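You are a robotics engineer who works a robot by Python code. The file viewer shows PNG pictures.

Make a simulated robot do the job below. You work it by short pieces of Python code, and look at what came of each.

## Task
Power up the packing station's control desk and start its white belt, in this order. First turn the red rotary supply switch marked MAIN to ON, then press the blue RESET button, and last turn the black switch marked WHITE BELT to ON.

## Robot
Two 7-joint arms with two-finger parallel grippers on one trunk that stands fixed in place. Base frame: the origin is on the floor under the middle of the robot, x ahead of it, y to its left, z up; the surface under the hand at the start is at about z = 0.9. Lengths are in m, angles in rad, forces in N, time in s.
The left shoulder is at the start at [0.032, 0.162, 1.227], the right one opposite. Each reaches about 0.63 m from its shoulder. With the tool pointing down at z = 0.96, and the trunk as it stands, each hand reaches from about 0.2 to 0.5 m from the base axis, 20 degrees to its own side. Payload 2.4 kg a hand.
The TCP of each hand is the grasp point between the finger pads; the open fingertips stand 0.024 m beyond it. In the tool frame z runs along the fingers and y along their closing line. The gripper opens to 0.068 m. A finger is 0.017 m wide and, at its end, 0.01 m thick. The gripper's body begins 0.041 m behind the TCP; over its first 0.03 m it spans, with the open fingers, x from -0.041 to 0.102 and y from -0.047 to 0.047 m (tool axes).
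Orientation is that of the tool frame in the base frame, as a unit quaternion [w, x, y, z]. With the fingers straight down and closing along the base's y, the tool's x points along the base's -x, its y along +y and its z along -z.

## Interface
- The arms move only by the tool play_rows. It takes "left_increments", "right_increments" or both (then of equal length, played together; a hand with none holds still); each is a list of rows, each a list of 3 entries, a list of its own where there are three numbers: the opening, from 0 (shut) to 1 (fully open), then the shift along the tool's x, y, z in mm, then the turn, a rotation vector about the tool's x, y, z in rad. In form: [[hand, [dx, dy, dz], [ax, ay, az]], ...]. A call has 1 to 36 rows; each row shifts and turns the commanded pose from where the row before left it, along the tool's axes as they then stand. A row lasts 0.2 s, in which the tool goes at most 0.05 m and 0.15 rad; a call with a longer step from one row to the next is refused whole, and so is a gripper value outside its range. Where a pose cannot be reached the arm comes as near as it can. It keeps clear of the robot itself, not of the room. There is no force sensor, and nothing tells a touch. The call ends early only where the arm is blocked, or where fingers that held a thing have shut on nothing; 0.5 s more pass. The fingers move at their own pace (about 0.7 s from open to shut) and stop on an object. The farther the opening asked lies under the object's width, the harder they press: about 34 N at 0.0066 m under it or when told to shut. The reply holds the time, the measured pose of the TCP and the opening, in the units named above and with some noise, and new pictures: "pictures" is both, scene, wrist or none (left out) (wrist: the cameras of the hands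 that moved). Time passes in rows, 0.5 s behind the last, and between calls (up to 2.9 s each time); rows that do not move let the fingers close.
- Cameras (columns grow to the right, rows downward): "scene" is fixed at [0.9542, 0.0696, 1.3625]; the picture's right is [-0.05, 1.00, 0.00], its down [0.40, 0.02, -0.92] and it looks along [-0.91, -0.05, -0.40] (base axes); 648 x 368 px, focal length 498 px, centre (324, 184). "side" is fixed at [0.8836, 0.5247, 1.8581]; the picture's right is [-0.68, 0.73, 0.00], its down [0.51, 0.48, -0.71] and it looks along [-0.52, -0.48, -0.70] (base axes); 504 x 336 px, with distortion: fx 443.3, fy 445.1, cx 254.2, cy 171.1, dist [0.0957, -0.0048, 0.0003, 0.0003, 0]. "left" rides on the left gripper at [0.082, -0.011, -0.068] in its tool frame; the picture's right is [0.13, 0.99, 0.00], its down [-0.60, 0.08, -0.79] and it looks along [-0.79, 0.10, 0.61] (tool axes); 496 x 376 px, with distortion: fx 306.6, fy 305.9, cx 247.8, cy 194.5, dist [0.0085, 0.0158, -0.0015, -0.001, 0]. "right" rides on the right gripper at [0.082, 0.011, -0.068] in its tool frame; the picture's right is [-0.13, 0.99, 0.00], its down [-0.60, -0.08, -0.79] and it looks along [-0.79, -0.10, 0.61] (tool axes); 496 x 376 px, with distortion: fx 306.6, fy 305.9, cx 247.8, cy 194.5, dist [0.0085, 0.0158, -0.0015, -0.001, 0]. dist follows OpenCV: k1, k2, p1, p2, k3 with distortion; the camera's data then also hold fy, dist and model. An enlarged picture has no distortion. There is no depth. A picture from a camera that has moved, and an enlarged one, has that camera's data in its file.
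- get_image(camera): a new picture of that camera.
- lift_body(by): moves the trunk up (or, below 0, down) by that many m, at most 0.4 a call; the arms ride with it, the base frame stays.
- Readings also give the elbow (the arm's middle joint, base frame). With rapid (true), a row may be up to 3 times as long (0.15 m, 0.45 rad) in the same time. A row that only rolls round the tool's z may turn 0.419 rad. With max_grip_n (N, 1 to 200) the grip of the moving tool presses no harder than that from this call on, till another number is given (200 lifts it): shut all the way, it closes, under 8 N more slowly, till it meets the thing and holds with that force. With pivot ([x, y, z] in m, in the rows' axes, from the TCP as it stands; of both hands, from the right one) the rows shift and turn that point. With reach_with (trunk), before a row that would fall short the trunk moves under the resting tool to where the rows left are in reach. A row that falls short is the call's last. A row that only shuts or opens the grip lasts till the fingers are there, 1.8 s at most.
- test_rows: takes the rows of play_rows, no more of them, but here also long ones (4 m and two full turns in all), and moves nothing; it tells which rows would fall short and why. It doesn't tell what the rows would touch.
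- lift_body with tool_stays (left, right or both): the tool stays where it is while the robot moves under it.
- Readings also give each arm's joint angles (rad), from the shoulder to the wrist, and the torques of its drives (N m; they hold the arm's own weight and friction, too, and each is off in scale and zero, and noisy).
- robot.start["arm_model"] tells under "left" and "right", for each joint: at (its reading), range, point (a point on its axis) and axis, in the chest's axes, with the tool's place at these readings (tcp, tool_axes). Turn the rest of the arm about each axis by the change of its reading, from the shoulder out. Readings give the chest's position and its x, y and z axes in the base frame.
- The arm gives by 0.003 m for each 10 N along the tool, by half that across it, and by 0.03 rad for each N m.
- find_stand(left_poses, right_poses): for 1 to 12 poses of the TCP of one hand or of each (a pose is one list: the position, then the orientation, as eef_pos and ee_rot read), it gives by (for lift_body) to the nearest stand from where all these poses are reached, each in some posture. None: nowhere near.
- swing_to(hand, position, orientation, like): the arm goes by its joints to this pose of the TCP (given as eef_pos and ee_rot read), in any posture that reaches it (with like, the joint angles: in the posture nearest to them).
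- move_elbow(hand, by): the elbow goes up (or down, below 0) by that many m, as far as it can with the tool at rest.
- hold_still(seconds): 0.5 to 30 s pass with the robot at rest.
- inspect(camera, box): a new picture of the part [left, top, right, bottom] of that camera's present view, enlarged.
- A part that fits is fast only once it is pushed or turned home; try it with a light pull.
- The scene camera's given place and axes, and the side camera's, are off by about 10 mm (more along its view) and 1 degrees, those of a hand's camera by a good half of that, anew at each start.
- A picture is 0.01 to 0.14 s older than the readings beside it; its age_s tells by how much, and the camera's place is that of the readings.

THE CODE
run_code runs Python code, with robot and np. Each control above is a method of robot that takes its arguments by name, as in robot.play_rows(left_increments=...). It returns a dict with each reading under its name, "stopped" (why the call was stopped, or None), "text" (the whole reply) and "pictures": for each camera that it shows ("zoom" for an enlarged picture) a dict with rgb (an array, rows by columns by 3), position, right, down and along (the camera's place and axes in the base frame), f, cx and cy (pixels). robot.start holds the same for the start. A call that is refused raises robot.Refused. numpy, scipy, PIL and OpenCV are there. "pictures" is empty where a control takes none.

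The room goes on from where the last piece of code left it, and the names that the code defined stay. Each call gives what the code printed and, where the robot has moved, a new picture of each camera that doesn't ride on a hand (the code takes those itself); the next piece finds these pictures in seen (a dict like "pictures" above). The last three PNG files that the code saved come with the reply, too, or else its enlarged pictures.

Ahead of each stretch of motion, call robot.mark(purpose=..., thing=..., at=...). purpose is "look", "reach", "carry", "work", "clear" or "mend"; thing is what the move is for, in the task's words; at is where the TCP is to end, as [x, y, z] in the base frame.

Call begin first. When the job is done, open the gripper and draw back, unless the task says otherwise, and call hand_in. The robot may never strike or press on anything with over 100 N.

Request:
begin()

```text
The code runs in /workdir/runs/start0.
clock: 0.0
left_eef_pos: [0.3367, 0.2478, 1.1968]
left_ee_rot: [0.0, 0.0, 1.0, 0.001]
left_width: 0.0681
left_joint angles: [1.85, 1.054, -1.3, 1.726, 1.77, -2.012, 0.733]
left_joint torques: [6.74, -0.97, 3.79, -0.17, 0.02, 0.05, 0.03]
left_elbow: [0.1645, 0.3567, 1.2642]
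right_eef_pos: [0.4001, -0.0745, 1.2839]
right_ee_rot: [0.0, 0.0, 1.0, 0.0]
right_width: 0.068
right_joint angles: [2.155, 0.25, -1.524, 0.937, 1.908, -2.011, 0.777]
right_joint torques: [8.64, 0.06, 2.27, -0.65, 0.13, -0.14, 0.01]
right_elbow: [0.237, -0.197, 1.35]
trunk travel left (down, up): [-0.44, 0.41]
chest position: [0.0183, 0.0018, 1.2274]
chest axes: [[0.9986, -0.0001, -0.0527], [0.0, 1.0, -0.0013], [0.0527, 0.0013, 0.9986]]
at 0 s; pictures: scene, side
```

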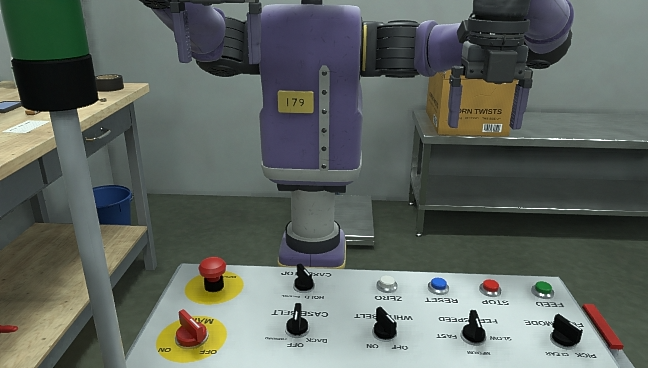

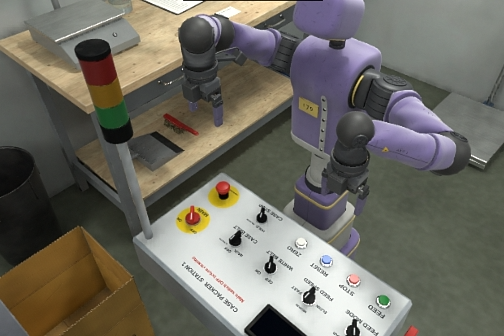

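```python
from PIL import Image
import json
print(robot.start.keys())
print(robot.start['text'])
print(json.dumps(robot.start['arm_model'],default=lambda x:np.asarray(x).tolist()))
def save(p,name,rot=False):
    im=Image.fromarray(np.asarray(p['rgb']).astype(np.uint8))
    if rot: im=im.rotate(180)
    im.save(name)
def meta(p): return {k:v for k,v in p.items() if k!='rgb'}
r=robot.inspect(camera='scene',box=[130,245,350,368]); z1=r['pictures']['zoom']; save(z1,'a.png'); print(meta(z1), z1['rgb'].shape)
r=robot.inspect(camera='scene',box=[320,245,540,368]); z2=r['pictures']['zoom']; save(z2,'b.png'); print(meta(z2))
r=robot.inspect(camera='side',box=[130,160,400,336]); z3=r['pictures']['zoom']; save(z3,'c.png'); print(meta(z3))
```

```text
dict_keys(['stopped', 'text', 'clock', 'left_eef_pos', 'left_ee_rot', 'left_width', 'left_joint angles', 'left_joint torques', 'left_elbow', 'right_eef_pos', 'right_ee_rot', 'right_width', 'right_joint angles', 'right_joint torques', 'right_elbow', 'trunk travel left (down, up)', 'chest position', 'chest axes', 'pictures', 'arm_model'])
clock: 0.0
left_eef_pos: [0.3367, 0.2478, 1.1968]
left_ee_rot: [0.0, 0.0, 1.0, 0.001]
left_width: 0.0681
left_joint angles: [1.85, 1.054, -1.3, 1.726, 1.77, -2.012, 0.733]
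left_joint torques: [6.74, -0.97, 3.79, -0.17, 0.02, 0.05, 0.03]
left_elbow: [0.1645, 0.3567, 1.2642]
right_eef_pos: [0.4001, -0.0745, 1.2839]
right_ee_rot: [0.0, 0.0, 1.0, 0.0]
right_width: 0.068
right_joint angles: [2.155, 0.25, -1.524, 0.937, 1.908, -2.011, 0.777]
right_joint torques: [8.64, 0.06, 2.27, -0.65, 0.13, -0.14, 0.01]
right_elbow: [0.237, -0.197, 1.35]
trunk travel left (down, up): [-0.44, 0.41]
chest position: [0.0183, 0.0018, 1.2274]
chest axes: [[0.9986, -0.0001, -0.0527], [0.0, 1.0, -0.0013], [0.0527, 0.0013, 0.9986]]
{"left": {"at": [1.85022, 1.05453, -1.29992, 1.72648, 1.77046, -2.01271, 0.73251], "range": [[-1.15192, 2.96706], [-0.40143, 2.56563], [-2.56563, 2.56563], [0.03491, 2.51327], [-2.86234, 2.86234], [-2.00713, 2.00713], [-3.00197, 3.00197]], "point": [[0.014, 0.0995, 0.0003], [0.014, 0.1607, 0.0003], [0.048, 0.2231, 0.0103], [0.1465, 0.3562, 0.0466], [0.2074, 0.334, 0.085], [0.3046, 0.2431, 0.1546], [0.3077, 0.2432, 0.0997]], "axis": [[0.0001, -1.0, -0.0013], [-0.2804, -0.0013, 0.9599], [-0.4738, -0.8695, -0.1395], [0.4936, -0.131, -0.8598], [-0.647, 0.6053, -0.4637], [-0.6675, -0.7436, -0.0392], [-0.0564, -0.002, 0.9984]], "slides": [false, false, false, false, false, false, false], "tcp": [0.3139, 0.2434, -0.0112], "tool_axes": [[-0.9984, -0.0001, -0.0564], [-0.0002, 1.0, 0.002], [0.0564, 0.002, -0.9984]]}, "right": {"at": [2.15618, 0.24906, -1.52332, 0.93742, 1.9073, -2.01079, 0.77597], "range": [[-1.15192, 2.96706], [-0.40143, 2.56563], [-2.56563, 2.56563], [0.03491, 2.51327], [-2.86234, 2.86234], [-2.00713, 2.00713], [-3.00197, 3.00197]], "point": [[0.014, -0.1027, 0.0], [0.014, -0.1638, -0.0001], [0.0718, -0.1816, 0.0386], [0.2113, -0.1976, 0.1335], [0.2694, -0.173, 0.1748], [0.3625, -0.0779, 0.2442], [0.3656, -0.0778, 0.1893]], "axis":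 [[0.0001, -1.0, -0.0013], [0.5566, 0.0011, -0.8308], [0.8052, -0.2471, 0.5391], [-0.5657, -0.0471, 0.8233], [0.6201, 0.6338, 0.4624], [0.6998, -0.7132, 0.0391], [0.0567, 0.0009, -0.9984]], "slides": [false, false, false, false, false, false, false], "tcp": [0.3719, -0.0777, 0.0785], "tool_axes": [[-0.9984, -0.0008, -0.0567], [-0.0008, 1.0, 0.0008], [0.0567, 0.0009, -0.9984]]}}
{'position': array([0.9542, 0.0696, 1.3625]), 'right': array([-0.0535,  0.9986,  0.    ]), 'down': array([ 0.4028,  0.0216, -0.9151]), 'along': array([-0.9137, -0.049 , -0.4033]), 'f': 1466.8, 'cx': 571.4, 'cy': -174.0, 'age_s': 0.027} (368, 648, 3)
{'position': array([0.9542, 0.0696, 1.3625]), 'right': array([-0.0535,  0.9986,  0.    ]), 'down': array([ 0.4028,  0.0216, -0.9151]), 'along': array([-0.9137, -0.049 , -0.4033]), 'f': 1466.8, 'cx': 11.8, 'cy': -174.0, 'age_s': 0.027}
{'position': array([0.8836, 0.5247, 1.8581]), 'right': array([-0.6796,  0.7336,  0.    ]), 'down': array([ 0.5144,  0.4766, -0.7129]), 'along': array([-0.523 , -0.4845, -0.7013]), 'f': 834.7, 'cx': 232.1, 'cy': 23.6, 'age_s': 0.04}
at 0 s; pictures: a.png, b.png, c.png
```

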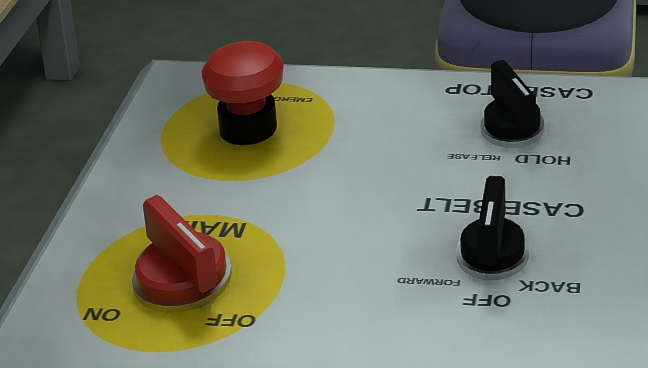

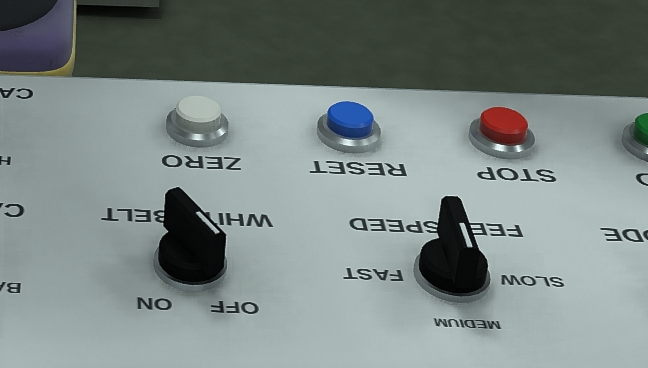

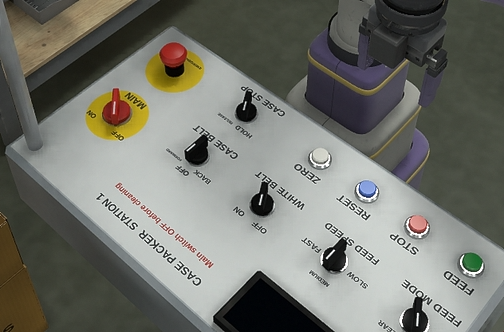

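```python
P={}
for c in ['left','right','scene','side']:
    r=robot.get_image(camera=c); P[c]=r['pictures'][c]; print(c,meta(P[c]))
save(P['left'],'a.png'); save(P['right'],'b.png')
```

```text
left {'position': array([0.2531, 0.236 , 1.2655]), 'right': array([-1.300e-01,  9.915e-01, -3.000e-04]), 'down': array([0.6041, 0.0795, 0.793 ]), 'along': array([ 0.7862,  0.1029, -0.6093]), 'f': 306.6, 'cx': 247.8, 'cy': 194.5, 'fy': 305.9, 'dist': array([ 0.0085,  0.0158, -0.0015, -0.001 ,  0.    ]), 'model': 'radial', 'age_s': 0.038}
right {'position': array([ 0.3167, -0.0631,  1.3496]), 'right': array([ 1.267e-01,  9.919e-01, -7.000e-04]), 'down': array([ 0.6061, -0.0769,  0.7916]), 'along': array([ 0.7852, -0.1007, -0.611 ]), 'f': 306.6, 'cx': 247.8, 'cy': 194.5, 'fy': 305.9, 'dist': array([ 0.0085,  0.0158, -0.0015, -0.001 ,  0.    ]), 'model': 'radial', 'age_s': 0.05}
scene {'position': array([0.9542, 0.0696, 1.3625]), 'right': array([-0.0535,  0.9986,  0.    ]), 'down': array([ 0.4028,  0.0216, -0.9151]), 'along': array([-0.9137, -0.049 , -0.4033]), 'f': 498.0, 'cx': 324.0, 'cy': 184.0, 'age_s': 0.027}
side {'position': array([0.8836, 0.5247, 1.8581]), 'right': array([-0.6796,  0.7336,  0.    ]), 'down': array([ 0.5144,  0.4766, -0.7129]), 'along': array([-0.523 , -0.4845, -0.7013]), 'f': 443.3, 'cx': 254.2, 'cy': 171.1, 'fy': 445.1, 'dist': array([ 0.0957, -0.0048,  0.0003,  0.0003,  0.    ]), 'model': 'radial', 'age_s': 0.04}
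at 0 s; pictures: a.png, b.png
```

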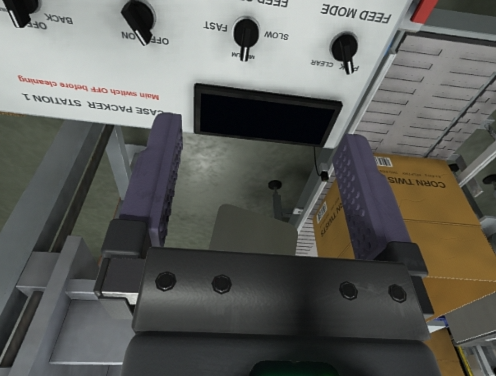

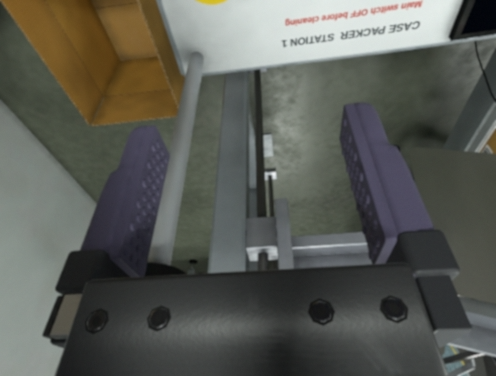

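```python
Z={}
def zoom(name,cam,box):
    r=robot.inspect(camera=cam,box=box); Z[name]=r['pictures']['zoom']; return Z[name]
zoom('sc_main','scene',[140,300,248,362]); zoom('si_main','side',[155,190,239,246]); 
save(Z['sc_main'],'a.png'); save(Z['si_main'],'b.png')
zoom('l_wb','left',[80,0,200,90]); save(Z['l_wb'],'c.png')
```

```text
at 0 s; pictures: a.png, b.png, c.png
```

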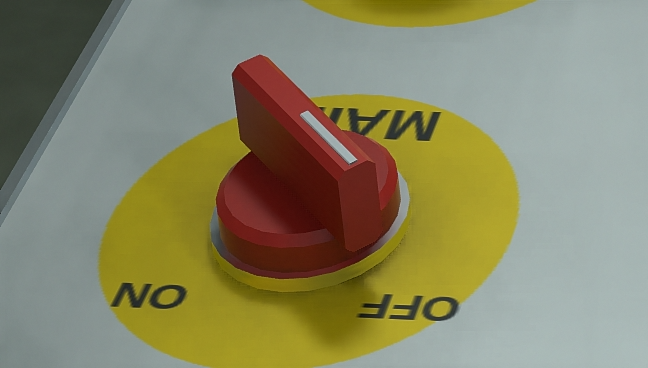

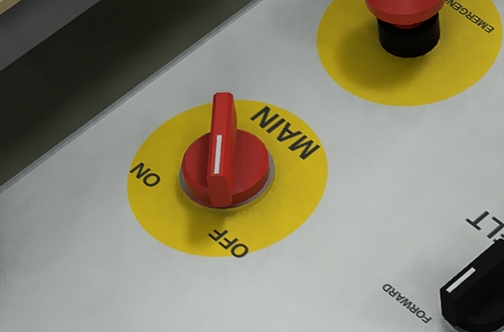

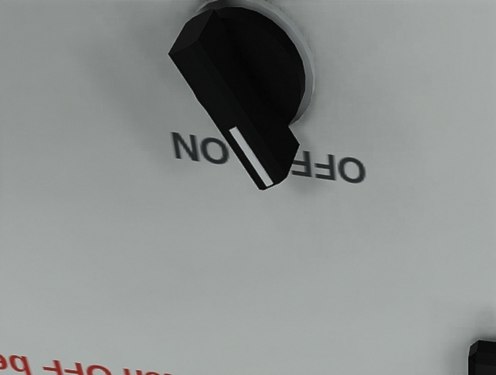

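```python
zoom('sc_wb','scene',[335,295,443,357]); zoom('si_wb','side',[250,232,346,296]); zoom('sc_rs','scene',[365,255,473,317])
save(Z['sc_wb'],'a.png'); save(Z['si_wb'],'b.png'); save(Z['sc_rs'],'c.png')
```

```text
at 0 s; pictures: a.png, b.png, c.png
```

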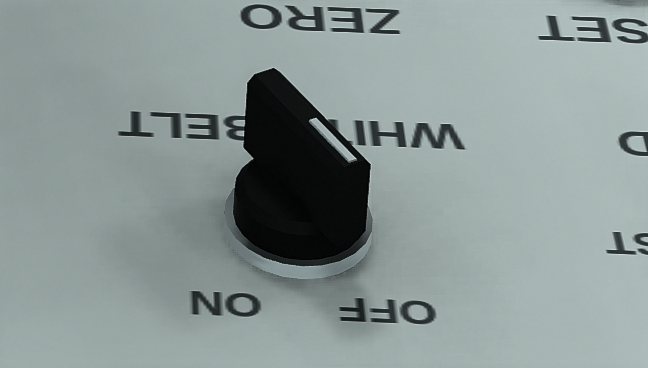

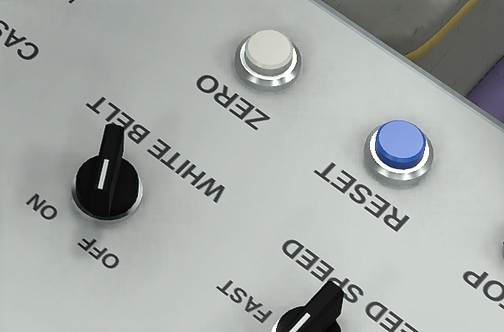

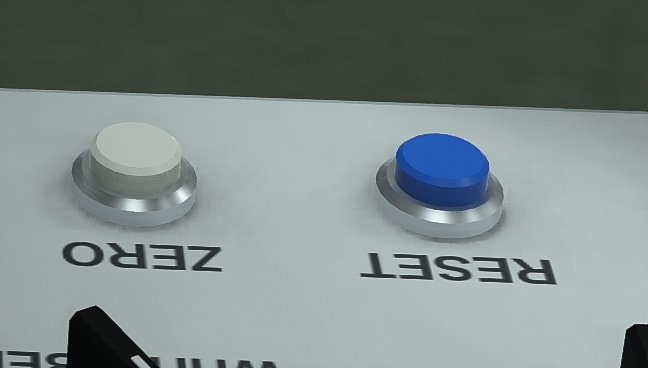

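```python
import cv2
def ray(p,u,v):
    f=p['f']; fy=p.get('fy',f)
    if 'dist' in p and p['dist'] is not None:
        K=np.array([[f,0,p['cx']],[0,fy,p['cy']],[0,0,1.]])
        x,y=cv2.undistortPoints(np.array([[[u,v]]],float),K,np.asarray(p['dist'],float))[0,0]
    else: x,y=(u-p['cx'])/f,(v-p['cy'])/fy
    d=x*p['right']+y*p['down']+p['along']; return np.array(p['position']),d/np.linalg.norm(d)
def tri(*obs):
    A=np.zeros((3,3));b=np.zeros(3);R=[ray(*o) for o in obs]
    for o,d in R:
        M=np.eye(3)-np.outer(d,d);A+=M;b+=M@o
    X=np.linalg.solve(A,b)
    return X,[round(float(np.linalg.norm(np.cross(X-o,d)))*1000,1) for o,d in R]
def onz(p,u,v,z):
    o,d=ray(p,u,v); return o+d*(z-o[2])/d[2]
np.set_printoptions(precision=4,suppress=True)
pts={
'main stripe in':[(Z['sc_main'],304,113),(Z['si_main'],220,135)],
'main stripe out':[(Z['sc_main'],353,161),(Z['si_main'],216,173)],
'main ON':[(Z['sc_main'],149,296),(Z['si_main'],145,174)],
'main OFF':[(Z['sc_main'],408,307),(Z['si_main'],229,243)],
'wb stripe in':[(Z['sc_wb'],313,120),(Z['si_wb'],106,157),(Z['l_wb'],232,128)],
'wb stripe out':[(Z['sc_wb'],352,160),(Z['si_wb'],101,188),(Z['l_wb'],270,185)],
'wb ON':[(Z['sc_wb'],226,304),(Z['si_wb'],42,206),(Z['l_wb'],200,148)],
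'wb OFF':[(Z['sc_wb'],388,311),(Z['si_wb'],98,254),(Z['l_wb'],328,166)],
'reset top':[(Z['sc_rs'],442,157),(Z['si_wb'],402,141)],
'zero top':[(Z['sc_rs'],136,145),(Z['si_wb'],269,48)],
'RESET':[(Z['sc_rs'],458,268),(Z['si_wb'],362,197)],
'ZERO':[(Z['sc_rs'],142,256),(Z['si_wb'],233,102)],
}
for k,o in pts.items():
    print(k,*tri(*o[:2]), tri(*o) if len(o)>2 else '', tri(o[0],o[2]) if len(o)>2 else '')
```

```text
main stripe in [ 0.4198 -0.1397  0.9208] [1.2, 1.2]  
main stripe out [ 0.4364 -0.1235  0.9216] [1.2, 1.2]  
main ON [ 0.4427 -0.1722  0.8863] [1.3, 1.3]  
main OFF [ 0.4427 -0.1126  0.8858] [1.4, 1.4]  
wb stripe in [0.3949 0.1258 0.9212] [1.4, 1.4] (array([0.4113, 0.1333, 0.938 ]), [9.3, 7.7, 9.6]) (array([0.4167, 0.1325, 0.9344]), [8.0, 8.0])
wb stripe out [0.4083 0.1344 0.9203] [0.7, 0.7] (array([0.4246, 0.1414, 0.9377]), [9.5, 7.2, 9.1]) (array([0.4301, 0.1402, 0.9347]), [8.0, 8.0])
wb ON [0.4186 0.1065 0.8866] [1.0, 1.0] (array([0.4347, 0.1143, 0.9047]), [9.1, 7.4, 9.3]) (array([0.44  , 0.1134, 0.9015]), [7.9, 7.9])
wb OFF [0.4199 0.1437 0.887 ] [0.5, 0.5] (array([0.4351, 0.15  , 0.9047]), [9.0, 6.6, 8.5]) (array([0.4399, 0.1489, 0.902 ]), [7.7, 7.7])
reset top [0.2781 0.2165 0.8991] [1.5, 1.5]  
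zero top [0.279  0.1344 0.9004] [1.4, 1.4]  
RESET [0.3091 0.2171 0.8859] [1.4, 1.4]  
ZERO [0.3074 0.1352 0.8848] [1.0, 1.0]
at 0 s; pictures: none, as the robot has not moved
```

```python
from scipy.spatial.transform import Rotation as Rot
def Rq(q): return Rot.from_quat([q[1],q[2],q[3],q[0]]).as_matrix()
def proj(p,X):
    d=np.asarray(X)-p['position']; x=d@p['right']/(d@p['along']); y=d@p['down']/(d@p['along'])
    if 'dist' in p:
        k1,k2,p1,p2,k3=p['dist']; r2=x*x+y*y; s=1+k1*r2+k2*r2**2+k3*r2**3
        x,y=x*s+2*p1*x*y+p2*(r2+2*x*x), y*s+p1*(r2+2*y*y)+2*p2*x*y
    return np.stack([p['f']*x+p['cx'],p.get('fy',p['f'])*y+p['cy']],-1)
S0=robot.start
def tips(s,h):
    R=Rq(s[h+'_ee_rot']);p=np.array(s[h+'_eef_pos']);w=s[h+'_width']/2
    return [p+R@np.array([x,sg*(w+t),0.024]) for sg in(-1,1) for x in(-.0085,.0085) for t in (0,.01)]
def over(p,Xs,name):
    im=np.ascontiguousarray(p['rgb']).astype(np.uint8).copy()
    for X in Xs:
        u,v=proj(p,X); cv2.circle(im,(int(round(u)),int(round(v))),2,(0,255,0),-1)
    Image.fromarray(im).save(name)
zoom('sc_lf','scene',[425,65,555,139]); over(Z['sc_lf'],tips(S0,'left'),'a.png')
zoom('sc_rf','scene',[155,0,285,74]); over(Z['sc_rf'],tips(S0,'right'),'b.png')
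zoom('si_rf','side',[160,80,244,136]); zoom('si_lf','side',[300,170,384,226])
over(Z['si_rf'],tips(S0,'right'),'c1.png');over(Z['si_lf'],tips(S0,'left'),'c2.png')
a=np.hstack([np.array(Image.open('c1.png')),np.array(Image.open('c2.png'))])
Image.open('a.png').save('a.png');Image.open('b.png').save('b.png');Image.fromarray(a).save('c.png')
```

```text
at 0 s; pictures: a.png, b.png, c.png
```

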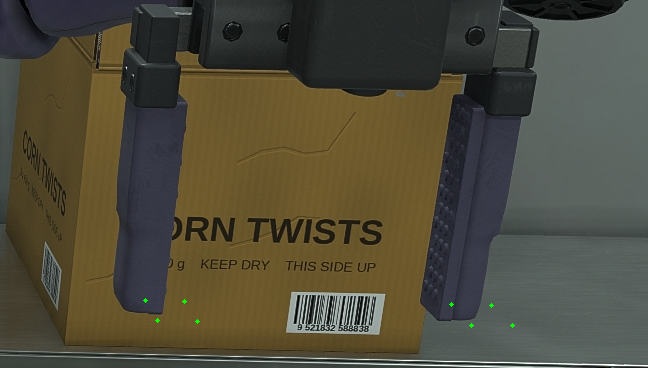

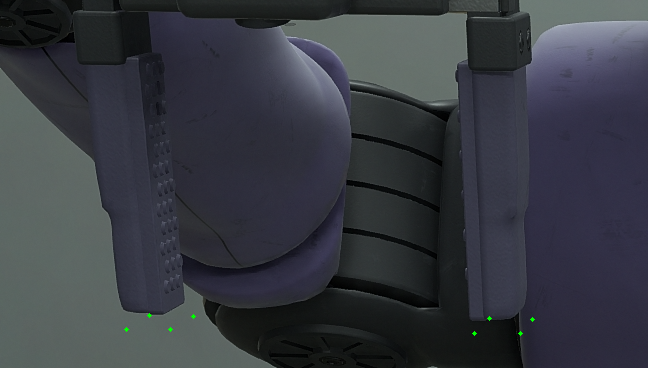

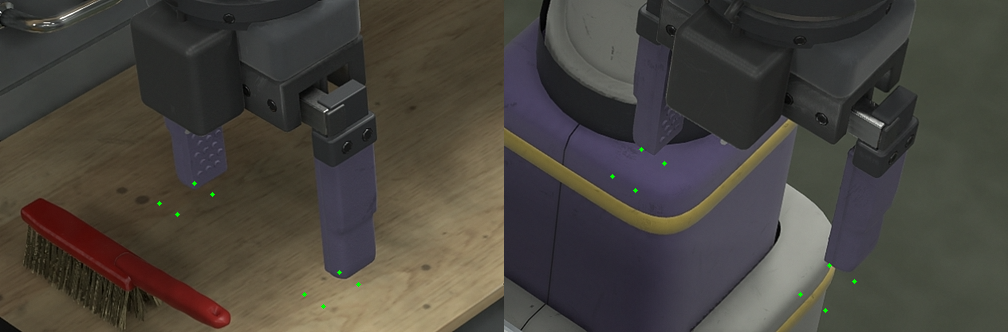

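```python
def tiles(cam,x0,y0,x1,y1,w,h):
    T=[]
    W,H={'scene':(648,368),'side':(504,336),'left':(496,376),'right':(496,376)}[cam]
    xs=np.arange(x0,x1,w*0.85); ys=np.arange(y0,y1,h*0.85)
    for x in xs:
        for y in ys:
            x_=int(min(x,W-w)); y_=int(min(y,H-h))
            T.append(robot.inspect(camera=cam,box=[x_,y_,x_+w,y_+h])['pictures']['zoom'])
    return T
TL={'scene':tiles('scene',120,255,620,330,162,92),'side':tiles('side',130,170,420,330,126,84),'left':tiles('left',0,0,400,100,186,141),'right':tiles('right',150,0,480,50,186,141)}
print({k:len(v) for k,v in TL.items()})
def rect(T,z,xr=(0.22,0.68),yr=(-0.26,0.46),res=0.0005):
    xs=np.arange(xr[1],xr[0],-res); ys=np.arange(yr[1],yr[0],-res)
    Y,X=np.meshgrid(ys,xs); G=np.stack([X,Y,np.full_like(X,z)],-1)
    out=np.zeros(X.shape+(3,),np.uint8); best=np.zeros(X.shape)
    for p in T:
        uv=proj(p,G).astype(np.float32); h,w=p['rgb'].shape[:2]
        m=np.minimum(np.minimum(uv[...,0],w-1-uv[...,0]),np.minimum(uv[...,1],h-1-uv[...,1]))
        m[((G-p['position'])@p['along'])<=0]=-1
        im=cv2.remap(np.ascontiguousarray(p['rgb']).astype(np.uint8),uv[...,0],uv[...,1],cv2.INTER_LINEAR)
        s=m>best; out[s]=im[s]; best[s]=m[s]
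    return out,G
RC={}
for k in TL: RC[k],G=rect(TL[k],0.89)
Image.fromarray(RC['scene']).save('a.png');Image.fromarray(RC['side']).save('b.png');Image.fromarray(np.maximum(RC['left'],RC['right'])).save('c.png')
```

```text
{'scene': 4, 'side': 9, 'left': 3, 'right': 3}
at 0 s; pictures: a.png, b.png, c.png
```

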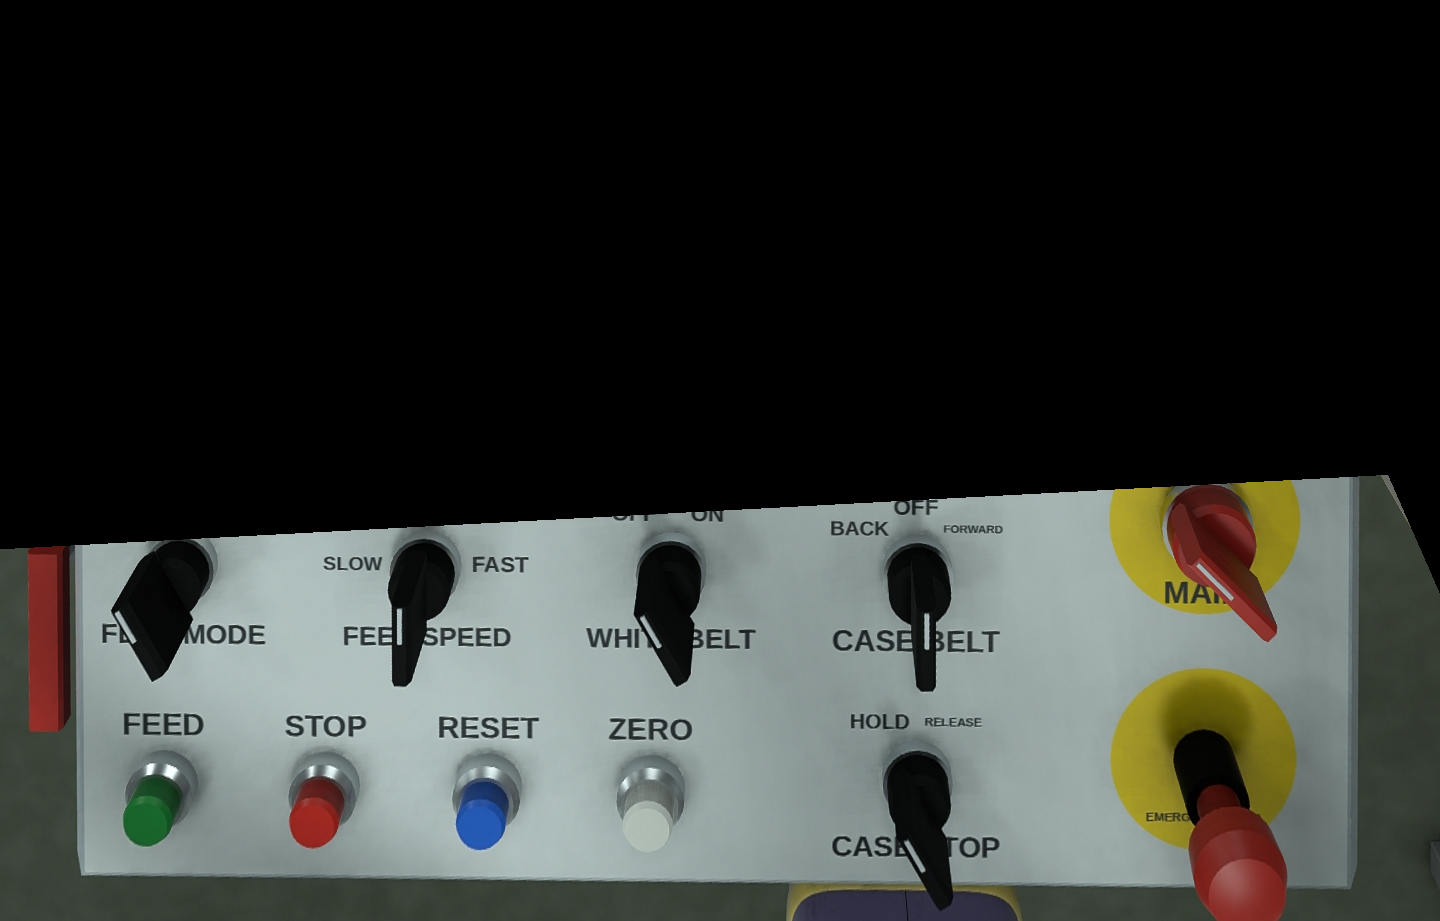

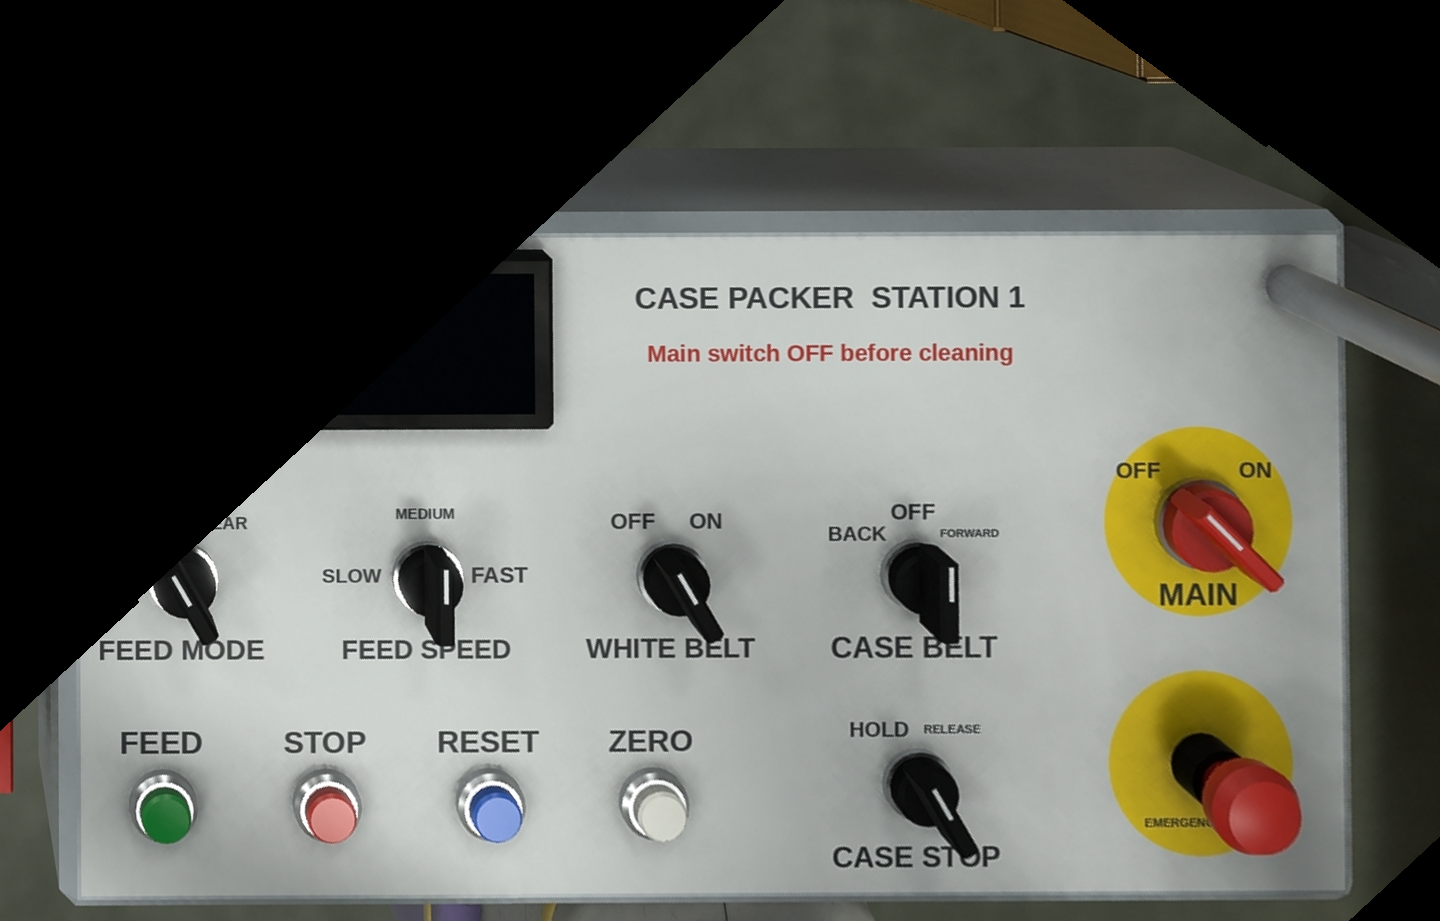

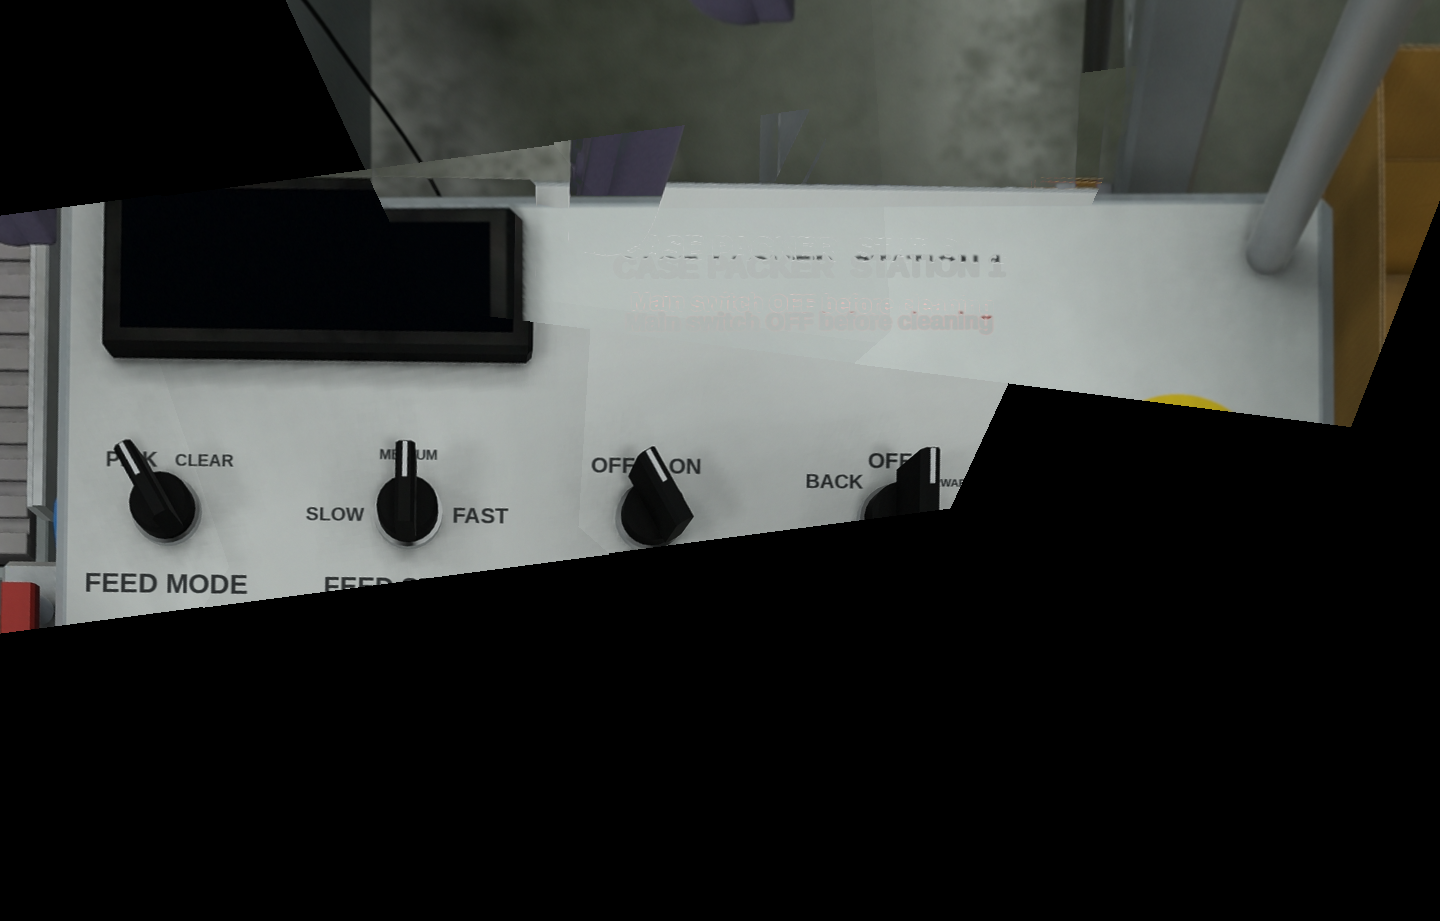

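```python
from scipy.optimize import least_squares
TL['scene']+=tiles('scene',120,276,620,277,162,92)
RC['scene'],G=rect(TL['scene'],0.89)
# text patches in side rect (cx,cy,hw,hh)
FT={'CASE':(676,298,45,16),'PACKER':(790,298,66,16),'STATION':(950,298,80,16),'Main':(675,354,32,14),'cleaning':(962,354,55,14),
'mOFF':(1138,470,25,12),'mON':(1255,470,20,12),'MA':(1180,594,24,15),'BACK':(856,534,32,12),'cOFF':(912,512,25,12),'FORW':(970,533,32,9),
'wOFF':(632,521,25,12),'wON':(706,521,20,12),'SLOW':(351,576,33,12),'FAST':(499,575,31,12),'MEDIUM':(425,514,32,9),'MODE':(240,651,26,13),
'FEED':(161,743,45,15),'STOP':(324,743,45,15),'RESET':(488,742,54,15),'ZERO':(650,741,45,15),'HOLD':(879,729,33,12),'RELEASE':(952,729,32,9),
'CAS':(862,857,32,14),'CAS2':(860,648,32,14),'WHI':(610,649,26,14),'EMER':(1163,823,21,8),'FEE':(366,650,26,13)}
def gray(a): return cv2.cvtColor(a,cv2.COLOR_RGB2GRAY).astype(np.float32)
REF=gray(RC['side'])
def px2w(u,v,z,xr=(0.22,0.68),yr=(-0.26,0.46),res=0.0005): return np.array([xr[1]-v*res,yr[1]-u*res,z])
def match(img,z,off=(0,0),rad=40,thr=0.75):
    g=gray(img);out={}
    for k,(cx,cy,hw,hh) in FT.items():
        t=REF[cy-hh:cy+hh+1,cx-hw:cx+hw+1]
        x0=max(cx+off[0]-hw-rad,0);y0=max(cy+off[1]-hh-rad,0)
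        w=g[y0:cy+off[1]+hh+rad+1,x0:cx+off[0]+hw+rad+1]
        m=cv2.matchTemplate(w,t,cv2.TM_CCOEFF_NORMED); _,s,_,(i,j)=cv2.minMaxLoc(m)
        if s<thr or i in(0,m.shape[1]-1) or j in (0,m.shape[0]-1): continue
        if w[j:j+2*hh+1,i:i+2*hw+1].min()==0: continue
        di=0.5*(m[j,i-1]-m[j,i+1])/(m[j,i-1]-2*m[j,i]+m[j,i+1]); dj=0.5*(m[j-1,i]-m[j+1,i])/(m[j-1,i]-2*m[j,i]+m[j+1,i])
        out[k]=px2w(x0+i+di+hw,y0+j+dj+hh,z)
    return out
# an observation: camera name, nominal pos, nominal R (cols right,down,along), normalised xy, point key or known point, sigma
OBS=[]
def camR(p): 
    M=np.stack([p['right'],p['down'],p['along']],1); U,_,Vt=np.linalg.svd(M); return U@Vt
def addW(cam,p,Xnom,key,sig):
    d=camR(p).T@(Xnom-p['position']); OBS.append((cam,np.array(p['position']),camR(p),d[:2]/d[2],key,sig))
def addP(cam,p,u,v,key,sig):
    o,d=ray(p,u,v); addW(cam,p,o+d,key,sig)
for cam,off in [('side',(0,0)),('scene',(0,-8)),('left',(-20,-55)),('right',(-20,-30))]:
    m=match(RC[cam],0.89,off,25); print(cam,list(m))
    for k,X in m.items(): addW(cam,TL[cam][0],X,k,0.0005 if cam in('side','scene') else 0.0015)
def fing(s,h,sg):
    return np.array(s[h+'_eef_pos'])+Rq(s[h+'_ee_rot'])@np.array([0,sg*(s[h+'_width']/2+.005),.024])
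for cam,zn,h,sg,off in [('scene','sc_lf','left',-1,(-34,-7)),('scene','sc_lf','left',1,(-32,-5)),('scene','sc_rf','right',-1,(-7,-15)),('scene','sc_rf','right',1,(-5,-14)),
   ('side','si_rf','right',-1,(17,-25)),('side','si_rf','right',1,(19,-25)),('side','si_lf','left',-1,(20,-33)),('side','si_lf','left',1,(22,-36))]:
    X=fing(S0,h,sg); u,v=proj(Z[zn],X)+off; addP(cam,Z[zn],u,v,X,0.0015)
for k in ['main stripe in','main stripe out','wb stripe in','wb stripe out','reset top','zero top']:
    for cam,o in zip(['scene','side','left'],pts[k]): addP(cam,*o,'3:'+k,0.0008 if cam!='left' else 0.002)
CAMS=['scene','side','left','right']
def BA():
    keys=sorted({o[4] for o in OBS if isinstance(o[4],str)})
    idx={};x0=[0.]*24+[0.9]
    for k in keys:
        o=[o for o in OBS if isinstance(o[4],str) and o[4]==k][0]
        d=o[2]@np.r_[o[3],1]; X=o[1]+d*(0.9-o[1][2])/d[2]
        idx[k]=len(x0); x0+=list(X if k.startswith('3:') else X[:2])
    def pt(x,k):
        i=idx[k]; return x[i:i+3] if k.startswith('3:') else np.r_[x[i:i+2],x[24]]
    def f(x):
        r=[];dR={c:Rot.from_rotvec(x[6*i+3:6*i+6]).as_matrix() for i,c in enumerate(CAMS)}
        for cam,pos,R,xy,key,sig in OBS:
            i=CAMS.index(cam); X=pt(x,key) if isinstance(key,str) else key
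            d=dR[cam].T@(R.T@(X-pos)-x[6*i:6*i+3]); r+=list((d[:2]/d[2]-xy)/sig)
        for i,c in enumerate(CAMS):
            s=1 if i<2 else .55
            r+=list(x[6*i:6*i+3]/(np.array([.007,.007,.012])*s))+list(x[6*i+3:6*i+6]/(.012*s))
        return np.array(r)
    sol=least_squares(f,np.array(x0),loss='soft_l1',x_scale=0.01)
    x=sol.x; C=np.linalg.inv(sol.jac.T@sol.jac); sd=np.sqrt(np.diag(C))
    global CAL,PT,ZP,RES
    CAL={c:x[6*i:6*i+6] for i,c in enumerate(CAMS)}; PT={k:pt(x,k) for k in keys}; ZP=x[24];RES=sol.fun
    print('rms',np.sqrt(np.mean(sol.fun**2)),'max',np.abs(sol.fun).max(),'zp',ZP,sd[24])
    for c in CAMS: print(c,CAL[c])
    for k in keys:
        if k.startswith('3:') or k in('mON','mOFF','wON','wOFF','RESET','FEED','ZERO'): print(k,PT[k],sd[idx[k]:idx[k]+2])
def fix(cam,p):
    q=dict(p);R=camR(p);c=CAL[cam];q['position']=p['position']+R@c[:3];R=R@Rot.from_rotvec(c[3:]).as_matrix()
    q['right'],q['down'],q['along']=R.T; return q
BA()
```

```text
side ['CASE', 'PACKER', 'STATION', 'Main', 'cleaning', 'mOFF', 'mON', 'MA', 'BACK', 'cOFF', 'FORW', 'wOFF', 'wON', 'SLOW', 'FAST', 'MEDIUM', 'MODE', 'FEED', 'STOP', 'RESET', 'ZERO', 'HOLD', 'RELEASE', 'CAS', 'CAS2', 'WHI', 'EMER', 'FEE']
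scene ['mOFF', 'mON', 'MA', 'BACK', 'cOFF', 'FORW', 'wOFF', 'wON', 'SLOW', 'FAST', 'MEDIUM', 'MODE', 'FEED', 'STOP', 'RESET', 'ZERO', 'HOLD', 'RELEASE', 'CAS', 'CAS2', 'WHI', 'EMER', 'FEE']
left ['PACKER', 'STATION', 'Main', 'cleaning', 'BACK', 'wON', 'SLOW', 'FAST', 'MODE']
right ['CASE', 'PACKER', 'STATION', 'cleaning']
rms 0.3604894620785143 max 1.663171174265748 zp 0.8985962189561366 0.001471529897204108
scene [ 0.0018  0.0093 -0.0091  0.0079  0.0051 -0.0064]
side [-0.0027  0.0026 -0.0016 -0.0079 -0.0046  0.0114]
left [-0.0056  0.0016 -0.011  -0.0004  0.0078 -0.0073]
right [-0.0017  0.0035  0.0026 -0.005  -0.0038  0.0028]
3:main stripe in [ 0.441  -0.1285  0.9308] [0.0025 0.0016]
3:main stripe out [ 0.4575 -0.1126  0.9317] [0.0024 0.0015]
3:reset top [0.3041 0.2213 0.9113] [0.0024 0.0011]
3:wb stripe in [0.4177 0.1321 0.9315] [0.0017 0.0009]
3:wb stripe out [0.4314 0.1401 0.9316] [0.0017 0.0009]
3:zero top [0.3049 0.1409 0.9123] [0.0025 0.001 ]
FEED [0.3345 0.3818 0.8986] [0.0021 0.0013]
RESET [0.334  0.221  0.8986] [0.002 0.001]
ZERO [0.334  0.1412 0.8986] [0.002  0.0009]
mOFF [ 0.4648 -0.1012  0.8986] [0.0019 0.0013]
mON [ 0.4645 -0.159   0.8986] [0.0021 0.0015]
wOFF [0.4414 0.149  0.8986] [0.0017 0.0009]
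wON [0.4412 0.1125 0.8986] [0.0017 0.0009]
at 0 s; pictures: 039_zoom.png, 040_zoom.png, 041_zoom.png
```

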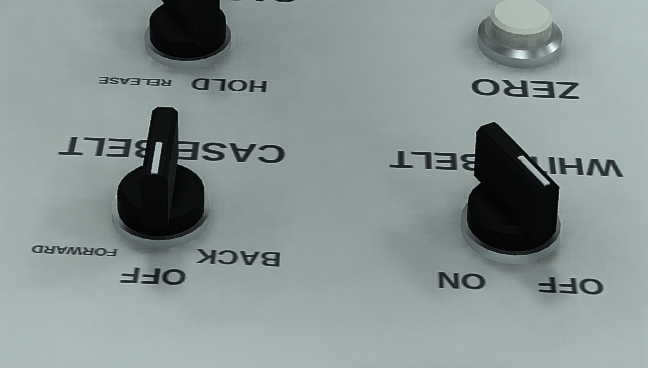

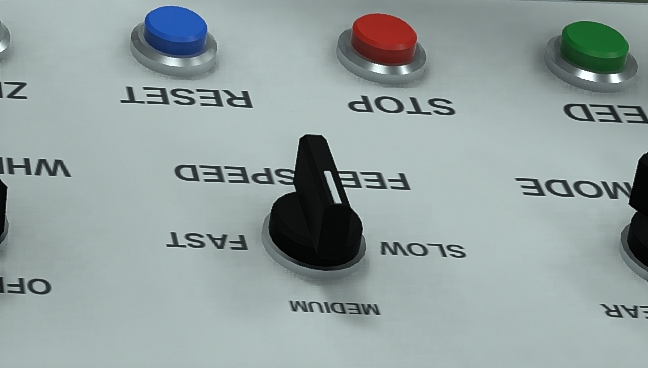

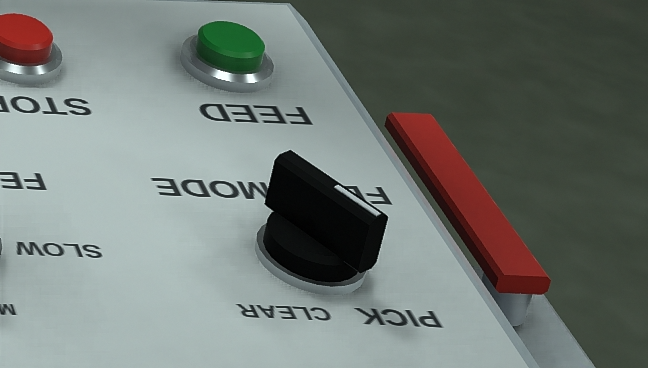

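```python
def circ(p,uv,z):
    X=np.array([onz(p,u,v,z)[:2] for u,v in uv]); A=np.c_[2*X,np.ones(len(X))]; s=np.linalg.lstsq(A,(X**2).sum(1),rcond=None)[0]
    return s[:2],np.sqrt(s[2]+s[:2]@s[:2])
a=fix('scene',Z['sc_main']);b=fix('side',Z['si_main'])
print('yellow',circ(a,[(99,255),(519,200),(385,95),(150,352),(400,345),(180,150)],ZP),circ(b,[(127,183),(327,175),(225,257),(245,100)],ZP))
for z in (0.909,0.911,0.913,0.915): print('main disc top',z,circ(a,[(216,200),(290,246),(397,175),(345,131),(240,233)],z))
print('main handle ends',onz(a,254,58,.9312),onz(a,357,166,.9312),onz(b,223,93,.9312),onz(b,217,178,.9312))
print('main thick',onz(a,340,180,.929),onz(a,377,166,.929))
a=fix('scene',Z['sc_wb']);b=fix('side',Z['si_wb'])
for z in (0.909,0.911,0.913,0.915): print('wb disc top',z,circ(a,[(235,190),(255,222),(300,235),(250,162)],z))
print('wb ring',circ(a,[(225,222),(300,279),(372,235),(250,263),(350,265)],ZP))
print('wb handle ends',onz(a,264,70,.9312),onz(a,358,165,.9312),onz(b,114,124,.9312),onz(b,101,193,.9312))
a=fix('scene',P['scene']);b=fix('side',P['side'])
print('pole base',onz(b,148,235,ZP),'lamp bottom',tri((a,60,100),(b,118,133)))
```

```text
yellow (array([ 0.4408, -0.1298]), np.float64(0.04662465696889447)) (array([ 0.44  , -0.1298]), np.float64(0.04641475787831902))
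main disc top 0.909 (array([ 0.4393, -0.1303]), np.float64(0.019700484365171047))
main disc top 0.911 (array([ 0.4417, -0.1294]), np.float64(0.019612659233250094))
main disc top 0.913 (array([ 0.444 , -0.1285]), np.float64(0.01952483410133425))
main disc top 0.915 (array([ 0.4464, -0.1276]), np.float64(0.019437008969417875))
main handle ends [ 0.423  -0.1455  0.9312] [ 0.4584 -0.1115  0.9312] [ 0.4236 -0.1458  0.9312] [ 0.4589 -0.1103  0.9312]
main thick [ 0.4605 -0.1149  0.929 ] [ 0.4555 -0.1081  0.929 ]
wb disc top 0.909 (array([0.4156, 0.13  ]), np.float64(0.014519974521693506))
wb disc top 0.911 (array([0.4181, 0.1297]), np.float64(0.014455244200637719))
wb disc top 0.913 (array([0.4205, 0.1295]), np.float64(0.014390513879580718))
wb disc top 0.915 (array([0.423 , 0.1292]), np.float64(0.014325783558531206))
wb ring (array([0.4154, 0.1306]), np.float64(0.01683252090434473))
wb handle ends [0.3999 0.122  0.9312] [0.4327 0.1411 0.9312] [0.4003 0.1216 0.9312] [0.4329 0.142  0.9312]
pole base [ 0.5541 -0.1805  0.8986] lamp bottom (array([ 0.5543, -0.1776,  1.2525]), [0.9, 0.9])
at 0 s; pictures: none, as the robot has not moved
```

```python
from scipy.spatial.transform import Slerp
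R0=np.diag([-1.,1,-1])
def Ryaw(deg): return Rot.from_euler('z',deg,degrees=True).as_matrix()@R0
def pose(s,h): return np.array(s[h+'_eef_pos']),Rq(s[h+'_ee_rot'])
def to_rows(p0,Ra,seq):
    rows=[]
    for g,p,R in seq:
        rows.append([float(np.clip(g,0,1)),[float(x) for x in Ra.T@(p-p0)*1000],[float(x) for x in Rot.from_matrix(Ra.T@R).as_rotvec()]]); p0,Ra=p,R
    return rows
def ease(n):
    v=np.minimum(np.minimum(np.arange(1,n+1),np.arange(n,0,-1)),3).astype(float); return np.cumsum(v)/v.sum()
def curve(ctrl,Ra,Rb,g0,g1,n):
    ctrl=np.array(ctrl,float); t=np.linspace(0,1,400); Q=np.repeat(ctrl[None],400,0)
    while Q.shape[1]>1: Q=Q[:,:-1]*(1-t)[:,None,None]+Q[:,1:]*t[:,None,None]
    Q=Q[:,0]; L=np.r_[0,np.cumsum(np.linalg.norm(np.diff(Q,axis=0),axis=1))+1e-12*np.arange(1,400)]; L/=L[-1]
    sl=Slerp([0,1],Rot.from_matrix([Ra,Rb]))
    return [(g0+(g1-g0)*s,np.array([np.interp(s,L,Q[:,i]) for i in range(3)]),sl(min(s,1)).as_matrix()) for s in ease(n)]
MAIN=np.array([0.4405,-0.1295]);WB=np.array([0.4157,0.1308]);RS=np.array([0.304,0.2213])
p,R=pose(S0,'right')
seqA=curve([p,[*MAIN,1.08],[*MAIN,0.98]],R,Ryaw(45),1,0.5,11)
seq=seqA+curve([[*MAIN,0.98],[*MAIN,0.938]],Ryaw(45),Ryaw(45),.5,.5,3)+curve([[*MAIN,0.938]]*2,Ryaw(45),Ryaw(-45),0,0,10)+curve([[*MAIN,0.938],[*MAIN,1.04],[0.37,-0.17,1.08]],Ryaw(-45),Ryaw(-45),.5,.5,7)
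print(robot.test_rows(right_increments=to_rows(p,R,seq))['text'])
p,R=pose(S0,'left')
seq=curve([p,[*RS,1.05],[*RS,0.96]],R,Ryaw(0),1,0,9)+curve([[*RS,0.96],[*RS,0.93]],R0,R0,0,0,2)+curve([[*RS,0.93],[*RS,1.02],[*WB,1.03],[*WB,0.938]],R0,Ryaw(30),0,.5,10)+curve([[*WB,0.938]]*2,Ryaw(30),Ryaw(-30),0,0,7)
print(robot.test_rows(left_increments=to_rows(p,R,seq))['text'])
```

```text
every row is in reach
every row is in reach
at 0 s; pictures: scene, side
```

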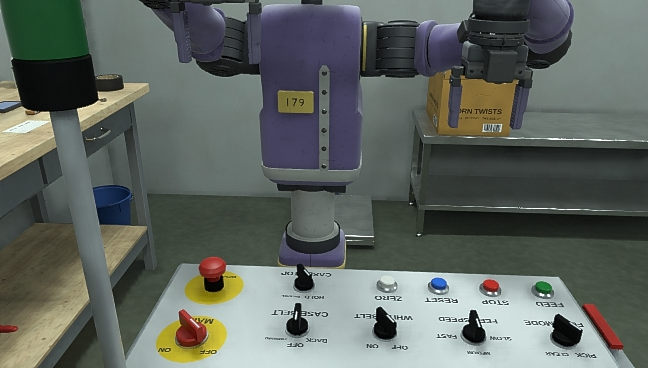

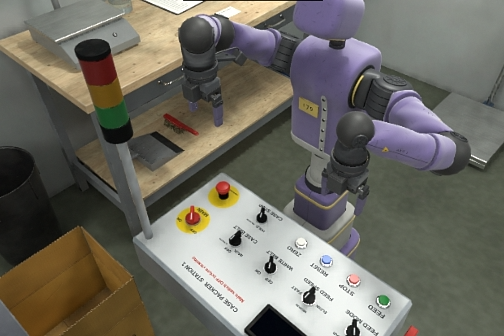

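```python
CMD={h:pose(S0,h) for h in('left','right')}
def play(h,seq,**kw):
    rows=to_rows(*CMD[h],seq)
    r=robot.play_rows(**{h+'_increments':rows},**kw)
    CMD[h]=(seq[-1][1],seq[-1][2]) if r['stopped'] is None else pose(r,h)
    print(r['text']); R=Rq(r[h+'_ee_rot']); print('yaw/tilt',Rot.from_matrix(R@R0.T).as_euler('zyx',degrees=True))
    return r
robot.mark(purpose='reach',thing='red rotary supply switch marked MAIN',at=[*MAIN.tolist(),0.938])
S1=play('right',seqA,pictures='wrist')
save(S1['pictures']['right'],'a.png')
zoom('sc1','scene',[110,255,272,347]); over(fix('scene',Z['sc1']),tips(S1,'right'),'b.png')
zoom('si1','side',[140,160,248,232]); over(fix('side',Z['si1']),tips(S1,'right'),'c.png')
```

```text
clock: 3.3
left_eef_pos: [0.3364, 0.2479, 1.1971]
left_ee_rot: [0.0, 0.0, 1.0, 0.0]
left_width: 0.0681
left_joint angles: [1.85, 1.058, -1.299, 1.728, 1.772, -2.012, 0.731]
left_joint torques: [6.86, -0.68, 3.98, -0.03, 0.01, 0.06, 0.08]
left_elbow: [0.1675, 0.3585, 1.271]
right_eef_pos: [0.4391, -0.1307, 0.9804]
right_ee_rot: [-0.001, -0.384, 0.924, -0.003]
right_width: 0.0352
right_joint angles: [1.538, 0.49, -1.778, 1.206, 1.583, -1.314, -0.065]
right_joint torques: [9.57, 0.2, 3.1, 0.01, 0.12, -0.16, -0.02]
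right_elbow: [0.2542, -0.2509, 1.2022]
right joints allow a turn about the tool's z of: [3.142, -2.793]
trunk travel left (down, up): [-0.44, 0.41]
chest position: [0.0185, 0.0013, 1.2278]
chest axes: [[0.9986, 0.0, -0.0528], [0.0, 1.0, -0.0009], [0.0528, 0.0009, 0.9986]]
yaw/tilt [45.1339 -0.0261 -0.3612]
at 3 s; pictures: scene, side, a.png, b.png, c.png
```

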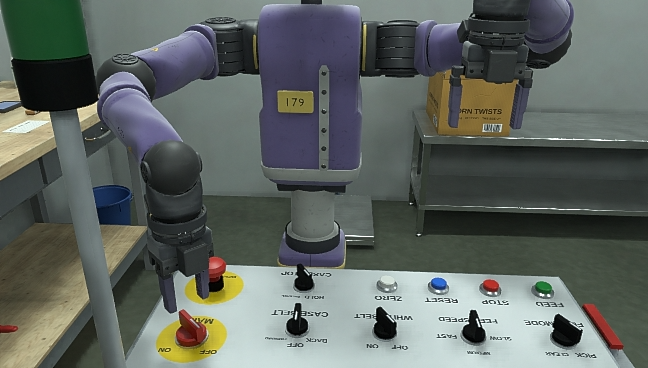

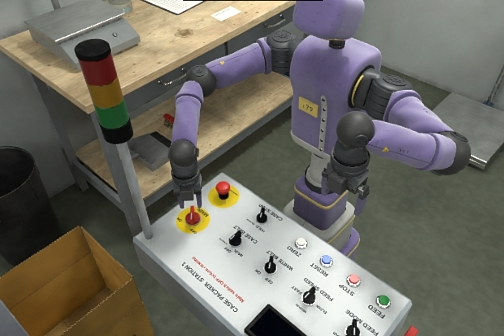

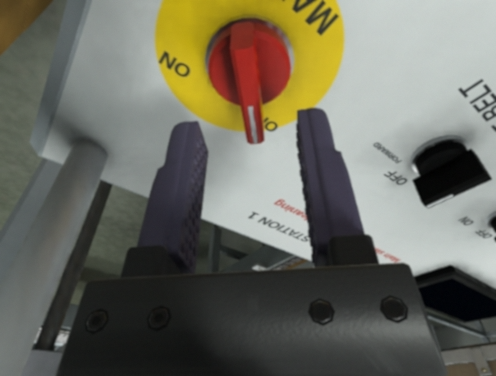

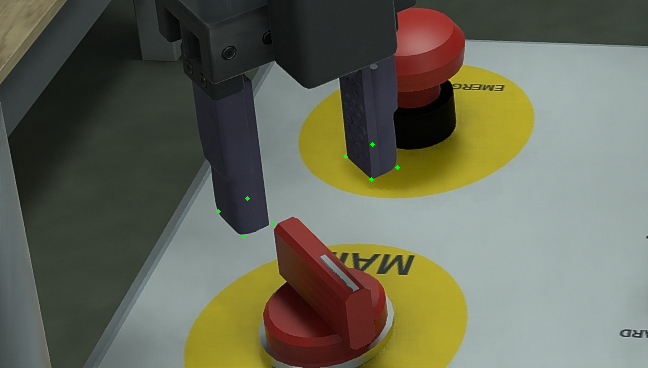

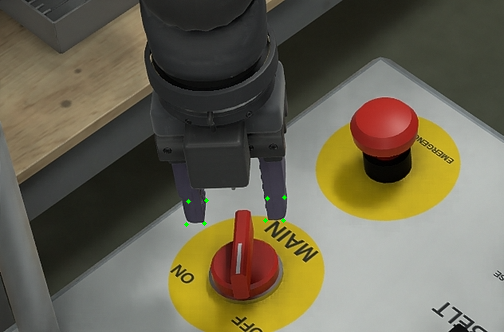

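```python
r=robot.get_image(camera='right'); print(r['text'])
zoom('r1','right',[140,0,360,167]); a=fix('right',Z['r1'])
ring=[np.r_[MAIN+0.0465*np.array([np.cos(t),np.sin(t)]),ZP] for t in np.linspace(0,6.28,40)]
over(a,ring+tips(S1,'right')+[PT['3:main stripe in'],PT['3:main stripe out']],'a.png')
```

```text
taken
at 3 s; pictures: a.png
```

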